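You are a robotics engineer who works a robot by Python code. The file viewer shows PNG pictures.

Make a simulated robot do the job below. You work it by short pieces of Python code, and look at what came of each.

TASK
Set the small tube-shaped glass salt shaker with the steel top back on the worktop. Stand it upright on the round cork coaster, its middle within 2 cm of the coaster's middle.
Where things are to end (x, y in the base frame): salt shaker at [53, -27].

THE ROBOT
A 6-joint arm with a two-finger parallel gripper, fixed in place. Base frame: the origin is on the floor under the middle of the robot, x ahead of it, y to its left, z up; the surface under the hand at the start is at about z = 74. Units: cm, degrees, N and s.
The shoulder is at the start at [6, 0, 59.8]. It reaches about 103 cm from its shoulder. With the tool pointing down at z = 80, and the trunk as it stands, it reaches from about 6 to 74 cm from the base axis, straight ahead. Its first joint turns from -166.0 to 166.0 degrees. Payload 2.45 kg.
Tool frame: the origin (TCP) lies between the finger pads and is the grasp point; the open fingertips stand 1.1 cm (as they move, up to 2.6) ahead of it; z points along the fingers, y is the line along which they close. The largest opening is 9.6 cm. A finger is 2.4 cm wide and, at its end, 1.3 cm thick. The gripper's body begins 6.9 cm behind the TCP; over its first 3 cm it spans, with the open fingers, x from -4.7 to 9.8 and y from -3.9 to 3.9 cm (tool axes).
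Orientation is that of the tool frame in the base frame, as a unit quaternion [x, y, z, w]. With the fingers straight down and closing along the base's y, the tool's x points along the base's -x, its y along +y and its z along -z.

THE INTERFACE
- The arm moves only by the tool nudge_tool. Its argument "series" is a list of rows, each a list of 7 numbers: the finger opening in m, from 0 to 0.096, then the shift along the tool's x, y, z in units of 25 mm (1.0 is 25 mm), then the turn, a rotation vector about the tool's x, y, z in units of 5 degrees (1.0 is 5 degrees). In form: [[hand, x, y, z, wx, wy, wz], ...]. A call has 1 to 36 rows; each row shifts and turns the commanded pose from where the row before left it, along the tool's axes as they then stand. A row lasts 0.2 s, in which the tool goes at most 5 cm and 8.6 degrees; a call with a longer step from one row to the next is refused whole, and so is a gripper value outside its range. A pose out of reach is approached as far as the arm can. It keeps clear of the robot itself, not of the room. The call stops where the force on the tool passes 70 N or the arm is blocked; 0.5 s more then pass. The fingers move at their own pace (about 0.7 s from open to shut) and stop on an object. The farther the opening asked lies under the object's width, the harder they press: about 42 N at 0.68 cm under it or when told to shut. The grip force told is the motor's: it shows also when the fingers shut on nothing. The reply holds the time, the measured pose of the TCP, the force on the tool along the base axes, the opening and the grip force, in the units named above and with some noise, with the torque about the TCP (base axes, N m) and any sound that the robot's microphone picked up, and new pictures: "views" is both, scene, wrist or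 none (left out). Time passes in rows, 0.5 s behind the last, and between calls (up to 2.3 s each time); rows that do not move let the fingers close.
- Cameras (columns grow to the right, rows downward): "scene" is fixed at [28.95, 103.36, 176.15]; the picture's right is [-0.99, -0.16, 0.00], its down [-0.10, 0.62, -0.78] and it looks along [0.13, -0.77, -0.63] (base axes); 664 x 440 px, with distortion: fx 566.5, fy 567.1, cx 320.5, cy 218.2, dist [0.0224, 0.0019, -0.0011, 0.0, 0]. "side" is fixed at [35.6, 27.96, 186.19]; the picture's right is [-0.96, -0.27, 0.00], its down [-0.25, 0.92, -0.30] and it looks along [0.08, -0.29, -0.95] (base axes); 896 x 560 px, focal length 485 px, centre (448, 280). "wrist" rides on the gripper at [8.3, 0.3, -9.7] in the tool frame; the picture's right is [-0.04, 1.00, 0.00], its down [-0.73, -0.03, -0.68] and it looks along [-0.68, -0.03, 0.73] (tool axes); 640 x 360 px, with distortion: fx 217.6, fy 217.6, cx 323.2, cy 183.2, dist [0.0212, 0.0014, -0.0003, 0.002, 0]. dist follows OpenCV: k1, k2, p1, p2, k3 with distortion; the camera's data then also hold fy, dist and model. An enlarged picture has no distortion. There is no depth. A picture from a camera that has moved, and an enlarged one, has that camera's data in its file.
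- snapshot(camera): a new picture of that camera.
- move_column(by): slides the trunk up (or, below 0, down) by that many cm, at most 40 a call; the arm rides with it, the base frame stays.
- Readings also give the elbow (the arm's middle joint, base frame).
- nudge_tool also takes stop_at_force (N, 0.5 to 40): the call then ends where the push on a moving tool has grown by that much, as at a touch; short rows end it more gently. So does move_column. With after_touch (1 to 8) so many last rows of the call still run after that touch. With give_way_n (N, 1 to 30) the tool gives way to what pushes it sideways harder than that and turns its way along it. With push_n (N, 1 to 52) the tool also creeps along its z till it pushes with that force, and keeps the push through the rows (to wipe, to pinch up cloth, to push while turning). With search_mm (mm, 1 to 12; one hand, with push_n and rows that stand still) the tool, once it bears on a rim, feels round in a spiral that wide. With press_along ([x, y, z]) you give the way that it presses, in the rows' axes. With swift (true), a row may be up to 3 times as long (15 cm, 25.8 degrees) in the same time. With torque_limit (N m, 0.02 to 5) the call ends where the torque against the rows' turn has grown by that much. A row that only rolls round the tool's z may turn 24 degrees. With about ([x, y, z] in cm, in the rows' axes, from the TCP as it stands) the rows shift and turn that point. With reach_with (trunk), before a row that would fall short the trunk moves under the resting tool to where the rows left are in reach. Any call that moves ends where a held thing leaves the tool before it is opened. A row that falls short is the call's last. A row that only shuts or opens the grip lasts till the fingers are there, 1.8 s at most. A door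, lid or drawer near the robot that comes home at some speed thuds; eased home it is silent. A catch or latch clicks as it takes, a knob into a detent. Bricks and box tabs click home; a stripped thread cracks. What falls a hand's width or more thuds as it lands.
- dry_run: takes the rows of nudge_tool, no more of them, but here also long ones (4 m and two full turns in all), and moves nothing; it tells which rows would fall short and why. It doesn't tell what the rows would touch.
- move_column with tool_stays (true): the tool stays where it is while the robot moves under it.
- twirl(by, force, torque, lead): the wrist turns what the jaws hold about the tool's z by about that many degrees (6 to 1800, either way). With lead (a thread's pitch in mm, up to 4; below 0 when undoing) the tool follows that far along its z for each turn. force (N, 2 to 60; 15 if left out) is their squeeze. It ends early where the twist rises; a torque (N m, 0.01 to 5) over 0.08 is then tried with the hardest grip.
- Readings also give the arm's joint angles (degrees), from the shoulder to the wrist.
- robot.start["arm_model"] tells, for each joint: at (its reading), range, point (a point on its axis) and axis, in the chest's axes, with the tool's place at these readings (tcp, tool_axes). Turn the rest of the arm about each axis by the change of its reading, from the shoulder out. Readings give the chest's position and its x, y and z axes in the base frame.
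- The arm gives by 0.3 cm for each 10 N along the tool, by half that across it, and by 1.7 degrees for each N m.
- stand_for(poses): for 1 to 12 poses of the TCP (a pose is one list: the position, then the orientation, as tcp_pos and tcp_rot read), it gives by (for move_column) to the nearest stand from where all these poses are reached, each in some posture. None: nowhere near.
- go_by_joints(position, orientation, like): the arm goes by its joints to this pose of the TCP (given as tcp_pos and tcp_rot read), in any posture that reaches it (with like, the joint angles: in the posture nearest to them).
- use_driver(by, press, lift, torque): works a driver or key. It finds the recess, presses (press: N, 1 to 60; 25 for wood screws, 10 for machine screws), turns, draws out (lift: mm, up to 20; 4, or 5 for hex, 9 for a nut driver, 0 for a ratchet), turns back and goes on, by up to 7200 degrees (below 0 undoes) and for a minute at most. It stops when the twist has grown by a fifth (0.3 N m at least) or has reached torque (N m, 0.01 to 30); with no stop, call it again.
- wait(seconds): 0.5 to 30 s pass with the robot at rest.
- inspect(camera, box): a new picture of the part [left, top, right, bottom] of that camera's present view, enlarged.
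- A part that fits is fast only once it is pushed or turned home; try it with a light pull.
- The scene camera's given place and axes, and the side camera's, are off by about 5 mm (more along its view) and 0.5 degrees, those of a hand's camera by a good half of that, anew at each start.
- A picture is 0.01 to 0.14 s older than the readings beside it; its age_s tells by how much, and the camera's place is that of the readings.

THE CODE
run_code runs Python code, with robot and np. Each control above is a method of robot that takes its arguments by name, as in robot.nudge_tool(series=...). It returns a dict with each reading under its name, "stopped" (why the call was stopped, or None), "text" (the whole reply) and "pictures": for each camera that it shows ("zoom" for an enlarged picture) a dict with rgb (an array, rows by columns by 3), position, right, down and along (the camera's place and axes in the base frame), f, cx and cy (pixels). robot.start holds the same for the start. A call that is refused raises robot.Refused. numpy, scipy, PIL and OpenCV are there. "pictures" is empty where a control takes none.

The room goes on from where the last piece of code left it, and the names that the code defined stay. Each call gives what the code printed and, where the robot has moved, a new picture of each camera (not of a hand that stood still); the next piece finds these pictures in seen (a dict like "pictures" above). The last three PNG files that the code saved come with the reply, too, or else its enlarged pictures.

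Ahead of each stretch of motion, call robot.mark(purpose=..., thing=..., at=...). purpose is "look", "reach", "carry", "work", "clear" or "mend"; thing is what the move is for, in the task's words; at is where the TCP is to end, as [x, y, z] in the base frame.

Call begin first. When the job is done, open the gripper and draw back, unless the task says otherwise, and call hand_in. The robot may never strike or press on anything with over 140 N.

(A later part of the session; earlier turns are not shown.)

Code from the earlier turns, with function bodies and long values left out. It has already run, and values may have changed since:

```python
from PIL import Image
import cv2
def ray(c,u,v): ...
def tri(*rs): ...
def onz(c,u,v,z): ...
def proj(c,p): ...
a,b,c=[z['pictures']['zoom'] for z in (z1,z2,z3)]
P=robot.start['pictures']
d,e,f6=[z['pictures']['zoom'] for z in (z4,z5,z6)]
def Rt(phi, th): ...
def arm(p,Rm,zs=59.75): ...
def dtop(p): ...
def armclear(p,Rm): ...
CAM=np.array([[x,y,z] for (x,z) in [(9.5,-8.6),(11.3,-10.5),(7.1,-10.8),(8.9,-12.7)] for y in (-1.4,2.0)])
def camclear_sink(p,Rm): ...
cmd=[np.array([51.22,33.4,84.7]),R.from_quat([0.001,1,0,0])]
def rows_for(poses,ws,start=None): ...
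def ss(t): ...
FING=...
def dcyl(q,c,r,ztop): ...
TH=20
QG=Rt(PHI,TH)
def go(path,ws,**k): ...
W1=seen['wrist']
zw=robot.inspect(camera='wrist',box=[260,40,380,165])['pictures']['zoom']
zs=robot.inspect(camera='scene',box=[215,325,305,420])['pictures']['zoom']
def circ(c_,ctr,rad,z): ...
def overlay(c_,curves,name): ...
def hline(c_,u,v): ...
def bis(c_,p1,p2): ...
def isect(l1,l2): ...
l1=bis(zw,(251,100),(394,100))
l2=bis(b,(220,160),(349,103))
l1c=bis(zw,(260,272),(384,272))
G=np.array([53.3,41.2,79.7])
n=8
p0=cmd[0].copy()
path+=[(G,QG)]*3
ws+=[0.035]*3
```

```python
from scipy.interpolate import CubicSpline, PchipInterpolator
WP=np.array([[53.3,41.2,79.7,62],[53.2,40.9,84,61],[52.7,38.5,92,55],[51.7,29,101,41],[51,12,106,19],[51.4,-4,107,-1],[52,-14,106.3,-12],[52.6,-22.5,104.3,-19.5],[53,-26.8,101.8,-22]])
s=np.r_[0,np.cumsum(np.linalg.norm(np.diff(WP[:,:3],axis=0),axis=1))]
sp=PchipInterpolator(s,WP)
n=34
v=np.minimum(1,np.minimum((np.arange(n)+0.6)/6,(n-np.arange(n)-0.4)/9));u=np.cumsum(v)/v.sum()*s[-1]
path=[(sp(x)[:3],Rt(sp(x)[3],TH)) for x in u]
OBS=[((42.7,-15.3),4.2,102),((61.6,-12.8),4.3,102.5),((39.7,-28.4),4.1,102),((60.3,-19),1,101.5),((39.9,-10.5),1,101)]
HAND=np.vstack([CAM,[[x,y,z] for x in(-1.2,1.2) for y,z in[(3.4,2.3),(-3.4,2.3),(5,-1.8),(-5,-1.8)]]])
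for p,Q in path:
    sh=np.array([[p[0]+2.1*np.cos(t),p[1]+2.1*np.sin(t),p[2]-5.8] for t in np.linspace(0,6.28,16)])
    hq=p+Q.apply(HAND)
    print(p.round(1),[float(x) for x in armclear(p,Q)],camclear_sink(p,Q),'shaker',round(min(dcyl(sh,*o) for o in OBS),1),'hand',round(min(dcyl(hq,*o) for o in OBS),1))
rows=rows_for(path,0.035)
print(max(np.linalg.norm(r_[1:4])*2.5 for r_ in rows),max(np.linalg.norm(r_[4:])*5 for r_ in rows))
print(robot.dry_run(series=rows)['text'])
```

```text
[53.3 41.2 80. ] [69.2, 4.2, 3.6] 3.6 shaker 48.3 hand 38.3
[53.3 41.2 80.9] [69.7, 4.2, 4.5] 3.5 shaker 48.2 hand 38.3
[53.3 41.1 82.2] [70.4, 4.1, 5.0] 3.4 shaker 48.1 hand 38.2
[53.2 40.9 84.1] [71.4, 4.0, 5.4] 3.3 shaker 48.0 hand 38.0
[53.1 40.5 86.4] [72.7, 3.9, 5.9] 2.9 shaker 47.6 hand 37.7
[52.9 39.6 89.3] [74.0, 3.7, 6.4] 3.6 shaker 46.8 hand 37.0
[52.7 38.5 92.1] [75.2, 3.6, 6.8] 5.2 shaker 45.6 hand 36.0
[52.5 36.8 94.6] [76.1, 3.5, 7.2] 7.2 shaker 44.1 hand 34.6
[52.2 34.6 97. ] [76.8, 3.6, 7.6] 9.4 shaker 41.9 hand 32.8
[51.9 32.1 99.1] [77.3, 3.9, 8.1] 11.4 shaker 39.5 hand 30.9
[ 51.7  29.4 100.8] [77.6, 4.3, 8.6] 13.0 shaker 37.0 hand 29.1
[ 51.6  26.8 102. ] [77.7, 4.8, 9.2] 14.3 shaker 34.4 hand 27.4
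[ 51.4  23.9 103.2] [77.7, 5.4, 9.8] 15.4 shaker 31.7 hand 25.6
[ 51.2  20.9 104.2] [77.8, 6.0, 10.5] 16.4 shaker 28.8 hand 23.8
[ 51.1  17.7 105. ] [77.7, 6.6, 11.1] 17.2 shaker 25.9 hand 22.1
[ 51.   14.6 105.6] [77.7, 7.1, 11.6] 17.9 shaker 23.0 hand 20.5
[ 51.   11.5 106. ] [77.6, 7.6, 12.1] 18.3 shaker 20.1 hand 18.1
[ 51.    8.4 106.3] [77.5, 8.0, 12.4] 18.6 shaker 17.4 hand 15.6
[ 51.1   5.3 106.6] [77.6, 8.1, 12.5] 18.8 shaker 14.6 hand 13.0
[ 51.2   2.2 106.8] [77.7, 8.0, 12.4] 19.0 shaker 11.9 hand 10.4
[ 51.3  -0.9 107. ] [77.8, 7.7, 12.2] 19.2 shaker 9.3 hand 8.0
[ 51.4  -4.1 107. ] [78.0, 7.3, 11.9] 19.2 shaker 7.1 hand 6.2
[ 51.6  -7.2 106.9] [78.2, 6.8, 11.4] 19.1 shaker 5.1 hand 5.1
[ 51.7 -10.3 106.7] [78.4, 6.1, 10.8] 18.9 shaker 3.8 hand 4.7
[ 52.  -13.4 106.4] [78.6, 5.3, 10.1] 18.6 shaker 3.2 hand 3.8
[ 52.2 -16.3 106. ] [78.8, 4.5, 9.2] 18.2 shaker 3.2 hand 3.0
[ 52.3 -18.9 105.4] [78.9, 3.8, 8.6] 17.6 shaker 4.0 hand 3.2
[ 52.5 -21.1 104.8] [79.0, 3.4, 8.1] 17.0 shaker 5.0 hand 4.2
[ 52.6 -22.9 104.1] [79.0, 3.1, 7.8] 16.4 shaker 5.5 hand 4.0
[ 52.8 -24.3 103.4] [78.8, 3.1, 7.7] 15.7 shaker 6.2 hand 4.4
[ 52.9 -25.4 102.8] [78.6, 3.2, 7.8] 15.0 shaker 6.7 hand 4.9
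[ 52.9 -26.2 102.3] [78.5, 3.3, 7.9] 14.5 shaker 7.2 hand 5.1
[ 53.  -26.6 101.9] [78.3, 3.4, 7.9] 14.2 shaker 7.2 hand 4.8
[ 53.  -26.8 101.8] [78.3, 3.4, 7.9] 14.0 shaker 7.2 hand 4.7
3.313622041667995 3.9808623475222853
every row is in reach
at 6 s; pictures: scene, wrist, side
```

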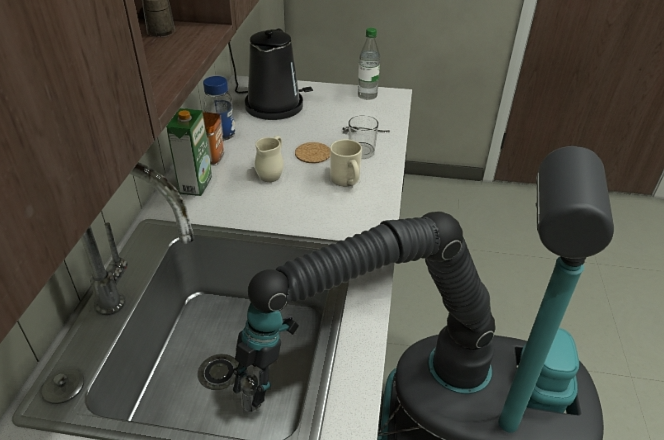

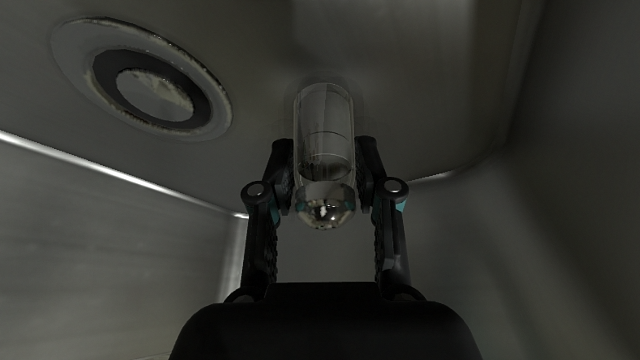

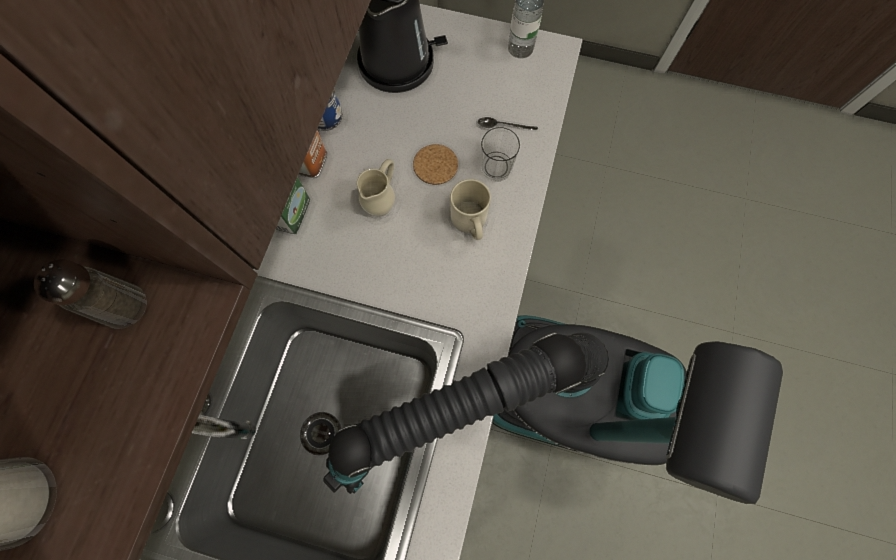

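```python
def foreclear(p,Q):
    e_,d_,w_,f0=arm(p,Q)
    q=np.array([f0+(w_-f0)*t for t in np.linspace(0,1,40)])
    return round(min(dcyl(q,*o) for o in OBS)-4.6,1)
fc=[foreclear(*x) for x in path]+[foreclear([53,-27,97.5],Rt(-22,TH))]
print(min(fc),fc[-1]);assert min(fc)>2
robot.mark(purpose='carry',thing='salt shaker',at=[53,-27,98])
r=go(path,0.035)
```

```text
6.7 6.7
t: 13.3
tcp_pos: [53.12, -26.77, 101.84]
tcp_rot: [0.185, 0.967, -0.032, 0.172]
ft_force: [-0.9, 0.0, -0.5]
torque: [0.0, 0.02, 0.0]
width: 3.88
grasp_force: 16.5
joint angles: [31.0, 18.8, 0.0, 37.2, 3.4, 104.2, -7.9]
elbow: [20.98, -9.08, 97.61]
joints allow a turn about the tool's z of: [180.0, -160.0]
trunk travel left (down, up): [-13.3, 1.7]
chest position: [-0.03, 0.08, 59.73]
chest axes: [[1.0, 0.0, -0.0002], [0.0, 1.0, 0.0001], [0.0002, -0.0001, 1.0]]
cmd [ 53.  -26.8 101.8] rot err 0.4
at 13 s; pictures: scene, wrist, side
```

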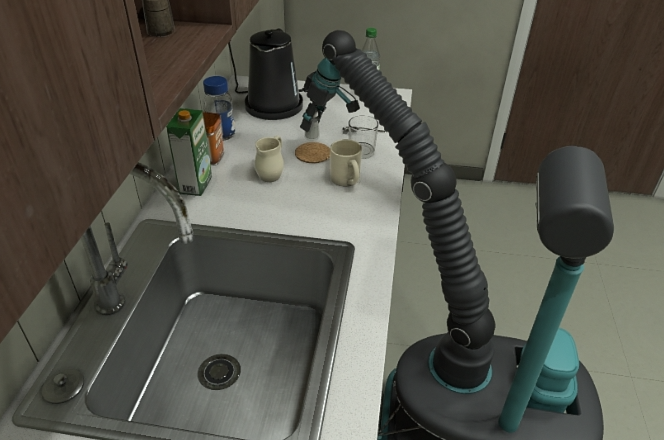

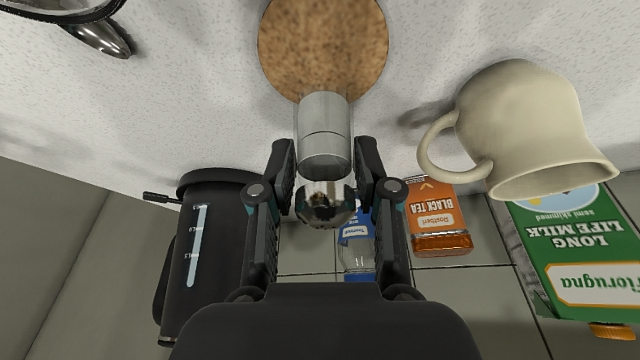

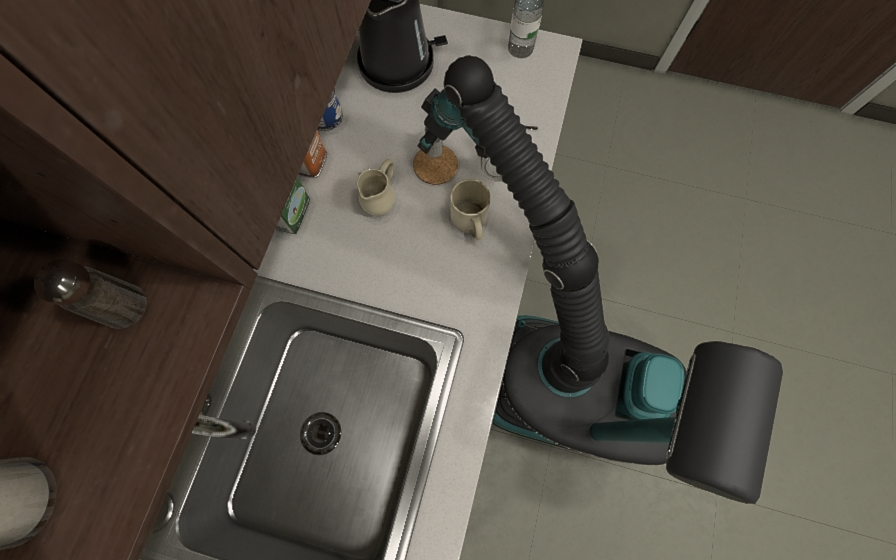

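```python
W2=seen['wrist']
im=W2['rgb'].astype(int)
m=((im[...,0]-im[...,2])>28).astype(np.uint8);m[:,:245]=0;m[:,400:]=0;m[115:]=0
m=cv2.morphologyEx(m,cv2.MORPH_CLOSE,np.ones((5,5),np.uint8))
ct=max(cv2.findContours(m,cv2.RETR_EXTERNAL,cv2.CHAIN_APPROX_NONE)[0],key=len)[:,0]
ct=ct[(ct[:,1]>2)&~((ct[:,1]>70)&(ct[:,0]>288)&(ct[:,0]<360))]
def fitc(q):
    A=np.c_[2*q[:,:2],np.ones(len(q))];x=np.linalg.lstsq(A,(q[:,:2]**2).sum(1),rcond=None)[0]
    return x[:2].round(2),np.sqrt(x[2]+x[:2]@x[:2]).round(2)
for z in (90,91,92,93):
    print(z,fitc(np.array([onz(W2,u_,v_,z) for u_,v_ in ct])),'side r',np.linalg.norm(onz(e,311,240,z)-onz(e,478,238,z))/2, onz(e,394.5,238.5,z),onz(d,305,207,z))
zs=robot.inspect(camera='scene',box=[270,70,390,190])['pictures']['zoom']
zd=robot.inspect(camera='side',box=[390,90,510,210])['pictures']['zoom']
for c_,n_ in ((zs,'os.png'),(zd,'od.png')):
    pp=r['tcp_pos']
    im=c_['rgb'].copy()
    for cv in [circ(c_,pp,2.0,pp[2]-5.7),circ(c_,pp,0.2,pp[2]+3.5)]: cv2.polylines(im,[np.round(cv).astype(np.int32)],False,(255,0,0),1)
    Image.fromarray(im).save(n_)
```

```text
90 (array([ 53.92, -27.1 ]), np.float64(5.47)) side r 5.024004876589992 [ 53.52 -26.62  90.  ] [ 53.1  -30.17  90.  ]
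91 (array([ 53.31, -26.84]), np.float64(5.17)) side r 4.97180550705677 [ 53.34 -26.06  91.  ] [ 52.82 -28.62  91.  ]
92 (array([ 52.71, -26.59]), np.float64(4.87)) side r 4.914804167004011 [ 53.15 -25.49  92.  ] [ 52.54 -27.07  92.  ]
93 (array([ 52.1 , -26.33]), np.float64(4.57)) side r 4.8688011871506935 [ 52.96 -24.92  93.  ] [ 52.26 -25.52  93.  ]
at 13 s; pictures: os.png, od.png
```

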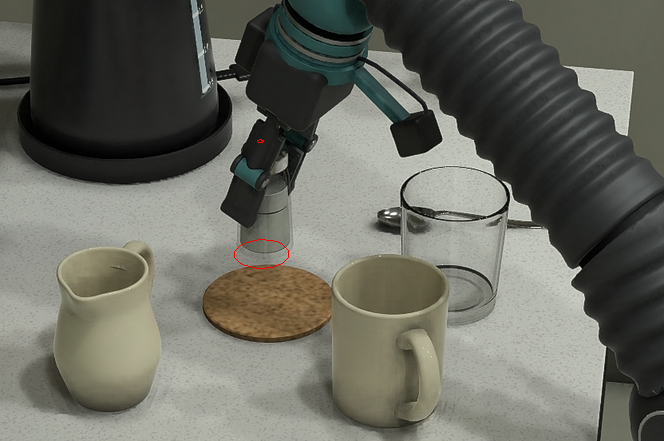

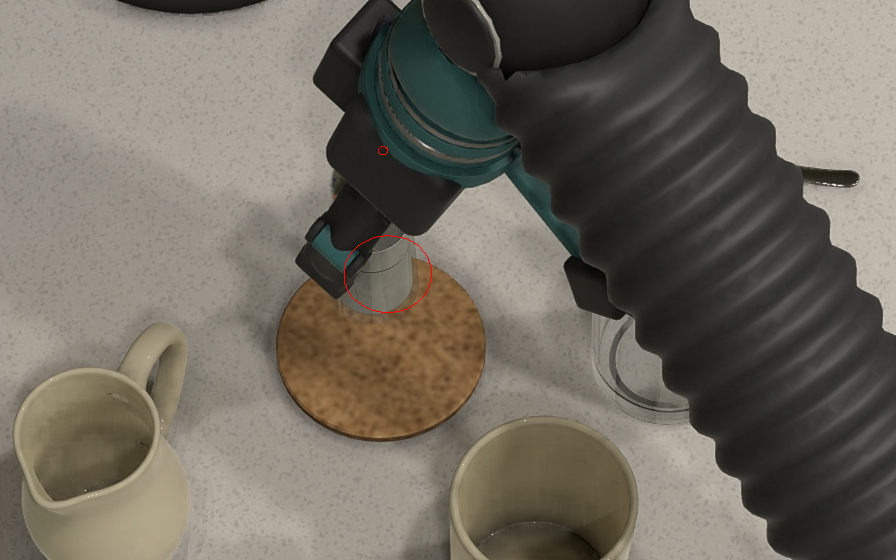

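```python
QP=Rt(-22,TH)
zsq=[101.4,100.9,100.4,99.9,99.4,98.95,98.55,98.25]+list(np.arange(98.05,96.4,-0.15))
path=[(np.array([52.9+0.1*(1-ss(i/4)),-26.8,z]),QP) for i,z in enumerate(zsq)]
robot.mark(purpose='carry',thing='salt shaker',at=[52.9,-26.8,97.4])
r=go(path,0.035,stop_at_force=3)
zs=robot.inspect(camera='scene',box=[270,80,390,190])['pictures']['zoom']
```

```text
t: 17.0
tcp_pos: [52.94, -26.92, 97.25]
tcp_rot: [0.185, 0.967, -0.032, 0.172]
ft_force: [0.2, 0.5, 0.6]
torque: [0.03, 0.0, -0.01]
width: 3.88
grasp_force: 16.2
joint angles: [31.1, 12.4, 0.0, 54.7, 3.4, 93.1, -8.7]
elbow: [16.91, -6.65, 99.65]
joints allow a turn about the tool's z of: [180.0, -160.0]
trunk travel left (down, up): [-13.3, 1.7]
chest position: [-0.04, 0.08, 59.73]
chest axes: [[1.0, 0.0, 0.0], [0.0, 1.0, 0.0], [0.0, 0.0, 1.0]]
stopped in row 16: the force on the tool changed by as much as was asked; the commanded pose now lies on the row's line, as far along as the tool got
cmd [ 53.  -26.8 101.8] rot err 0.4
at 17 s; pictures: scene, wrist, side, 029_zoom.png
```

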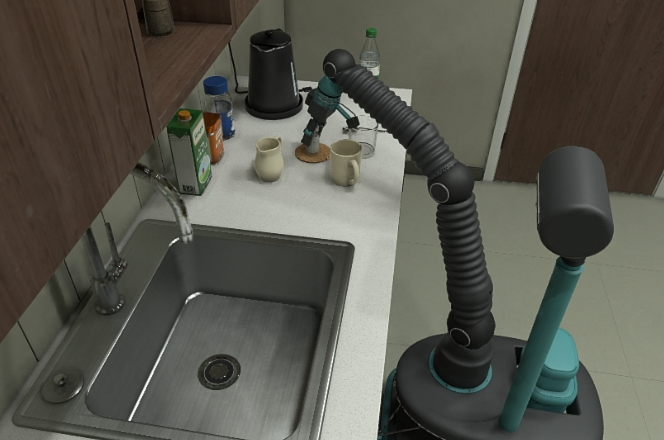

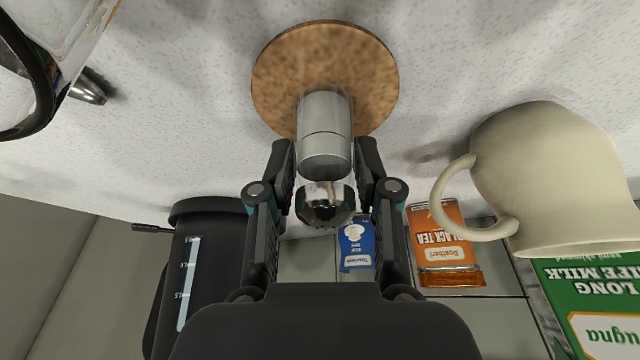

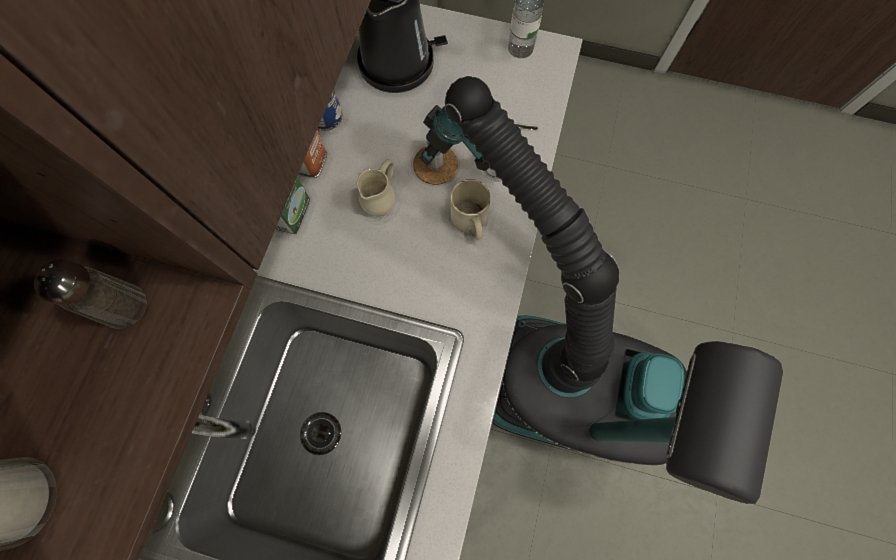

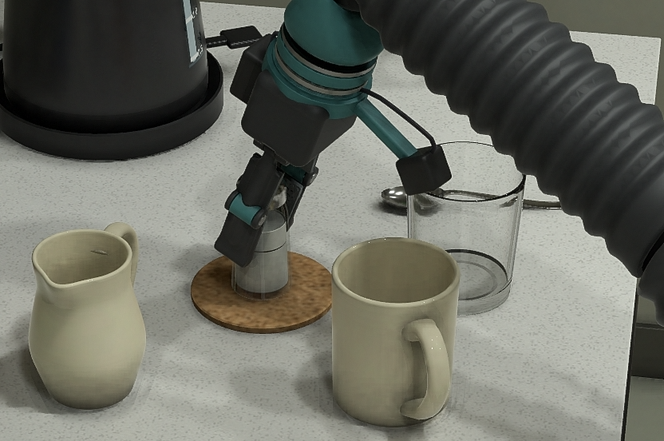

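```python
cmd[0],cmd[1]=np.array([52.9,-26.8,97.25]),QP
p0=cmd[0].copy();zt=QP.as_matrix()[:,2]
END=np.array([47.0,-23.8,107.0]);C1=p0-7*zt
path=[(p0,QP)]*3;ws=[0.075]*3
n=10
for i in range(1,n+1):
    t=ss(i/n);path.append(((1-t)**2*p0+2*t*(1-t)*C1+t*t*END,QP));ws.append(0.075 if i<6 else 0.096)
for (p,Q),w in zip(path,ws):
    Fg=FING.copy();Fg[:,1]-=np.sign(Fg[:,1])*(0.096-w)*50;Fg[:,2]+=0.6
    hq=p+Q.apply(np.vstack([Fg,CAM]))
    print(p.round(1),[float(x) for x in armclear(p,Q)],foreclear(p,Q),round(min(dcyl(hq,o[0],o[1],o[2]-1.3) for o in OBS),1),round(dcyl(hq,p0,2.1,101),1))
dr=robot.dry_run(series=rows_for(path,ws))['text'];print(dr)
assert 'every row' in dr
robot.mark(purpose='clear',thing='salt shaker',at=END.tolist())
r=go(path,ws)
zs=robot.inspect(camera='scene',box=[270,90,390,190])['pictures']['zoom']
zd=robot.inspect(camera='side',box=[390,110,510,210])['pictures']['zoom']
```

```text
[ 52.9 -26.8  97.2] [74.7, 7.4, 10.4] 6.7 1.7 1.7
[ 52.9 -26.8  97.2] [74.7, 7.4, 10.4] 6.7 1.7 1.7
[ 52.9 -26.8  97.2] [74.7, 7.4, 10.4] 6.7 1.7 1.7
[ 52.8 -26.7  97.6] [74.9, 7.3, 10.4] 6.9 2.0 1.7
[ 52.4 -26.6  98.6] [75.4, 7.1, 10.5] 7.4 2.8 1.6
[ 51.9 -26.4  99.9] [76.1, 6.8, 10.5] 8.1 4.1 1.6
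[ 51.2 -26.  101.5] [76.9, 6.5, 10.5] 8.8 4.5 1.6
[ 50.3 -25.6 103. ] [77.6, 6.2, 10.4] 9.6 4.2 1.9
[ 49.4 -25.1 104.3] [78.1, 5.9, 10.3] 10.3 3.6 3.6
[ 48.5 -24.7 105.5] [78.6, 5.8, 10.3] 11.0 3.5 4.7
[ 47.7 -24.2 106.3] [78.8, 5.9, 10.4] 11.6 3.8 5.6
[ 47.2 -23.9 106.8] [78.9, 6.0, 10.5] 12.0 4.2 6.3
[ 47.  -23.8 107. ] [79.0, 6.0, 10.6] 12.1 4.3 6.5
every row is in reach
t: 20.6
tcp_pos: [47.07, -23.64, 107.23]
tcp_rot: [0.189, 0.966, -0.033, 0.172]
ft_force: [0.9, 0.0, -0.5]
torque: [0.03, 0.0, 0.02]
width: 9.59
grasp_force: 0.0
joint angles: [31.6, 14.7, 0.0, 32.6, 3.6, 112.7, -7.5]
elbow: [18.7, -7.49, 99.01]
joints allow a turn about the tool's z of: [180.0, -160.0]
trunk travel left (down, up): [-13.3, 1.7]
chest position: [-0.04, 0.08, 59.73]
chest axes: [[1.0, 0.0, 0.0], [0.0, 1.0, 0.0], [0.0, 0.0, 1.0]]
cmd [ 47.  -23.8 107. ] rot err 0.23
at 21 s; pictures: scene, wrist, side, 033_zoom.png, 034_zoom.png
```

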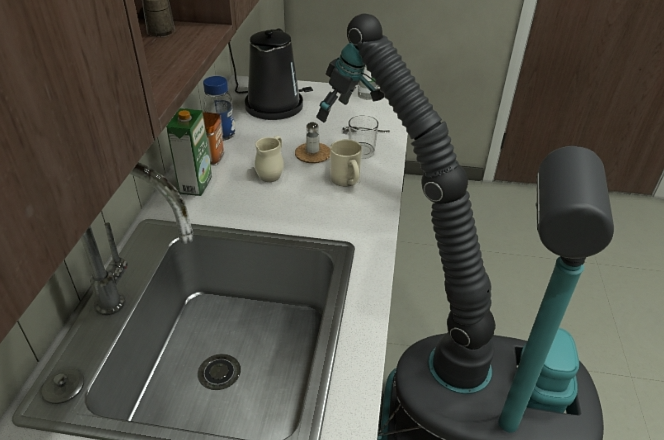

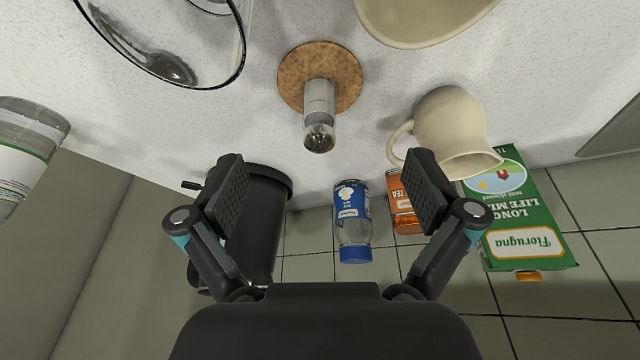

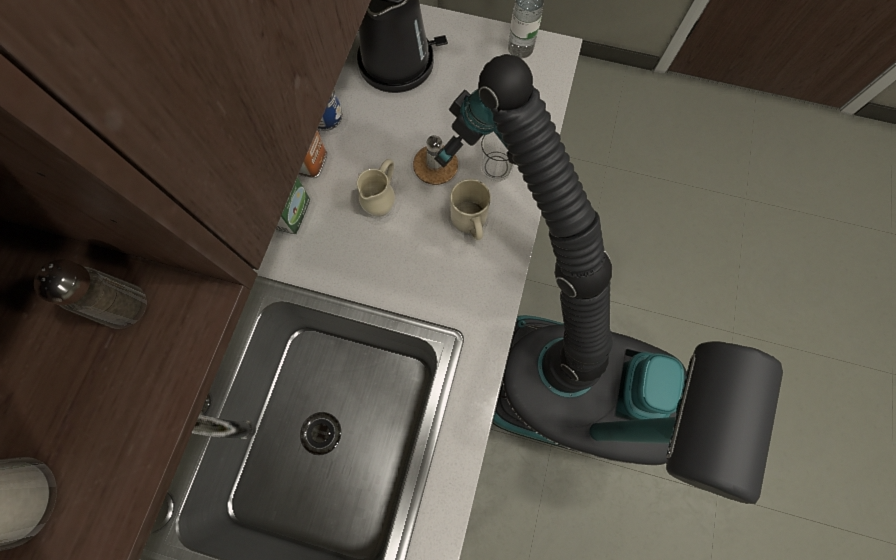

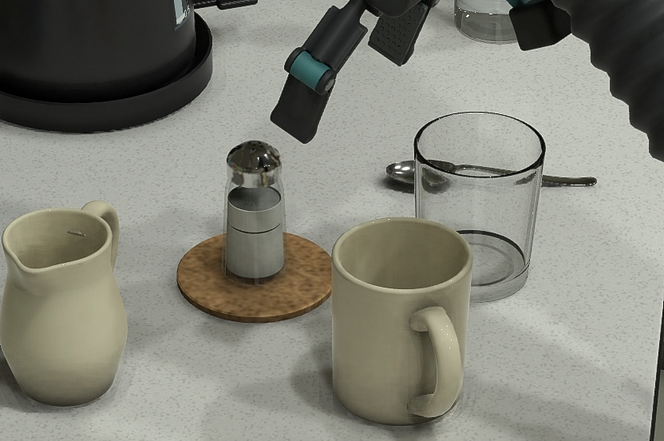

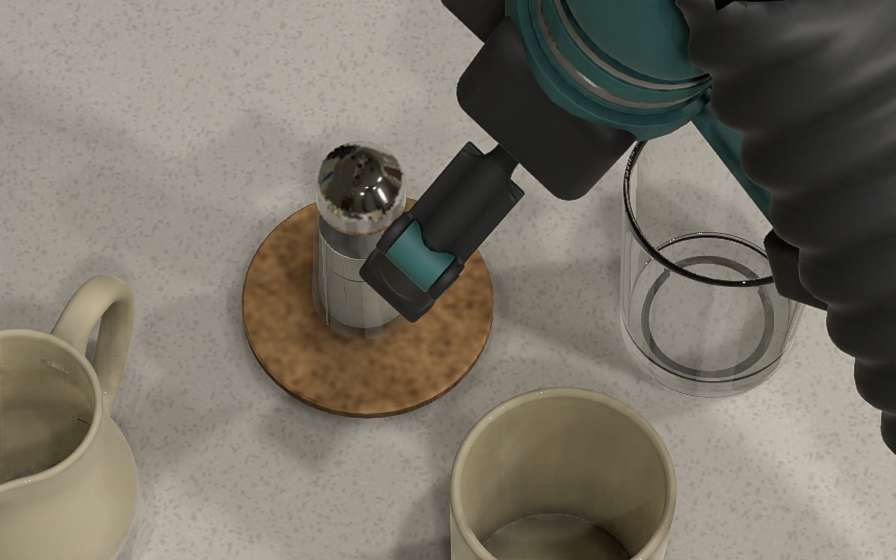

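```python
for c_,sp_,cp in ((zs,(254,270),(256,274.5)),(zd,(365,296),(368,304))):
    s_,k_=onz(c_,*sp_,91.6),onz(c_,*cp,91.6);print(s_,k_,np.linalg.norm(s_-k_).round(2))
print('cap top from wrist',onz(seen['wrist'],319,146,100.8))
```

```text
[ 52.93 -27.86  91.6 ] [ 52.72 -27.37  91.6 ] 0.53
[ 53.4  -25.93  91.6 ] [ 53.19 -25.62  91.6 ] 0.37
cap top from wrist [ 52.11 -26.4  100.8 ]
at 21 s; pictures: none, as the robot has not moved
```

Request:
hand_in()

```text
Handed in.
```

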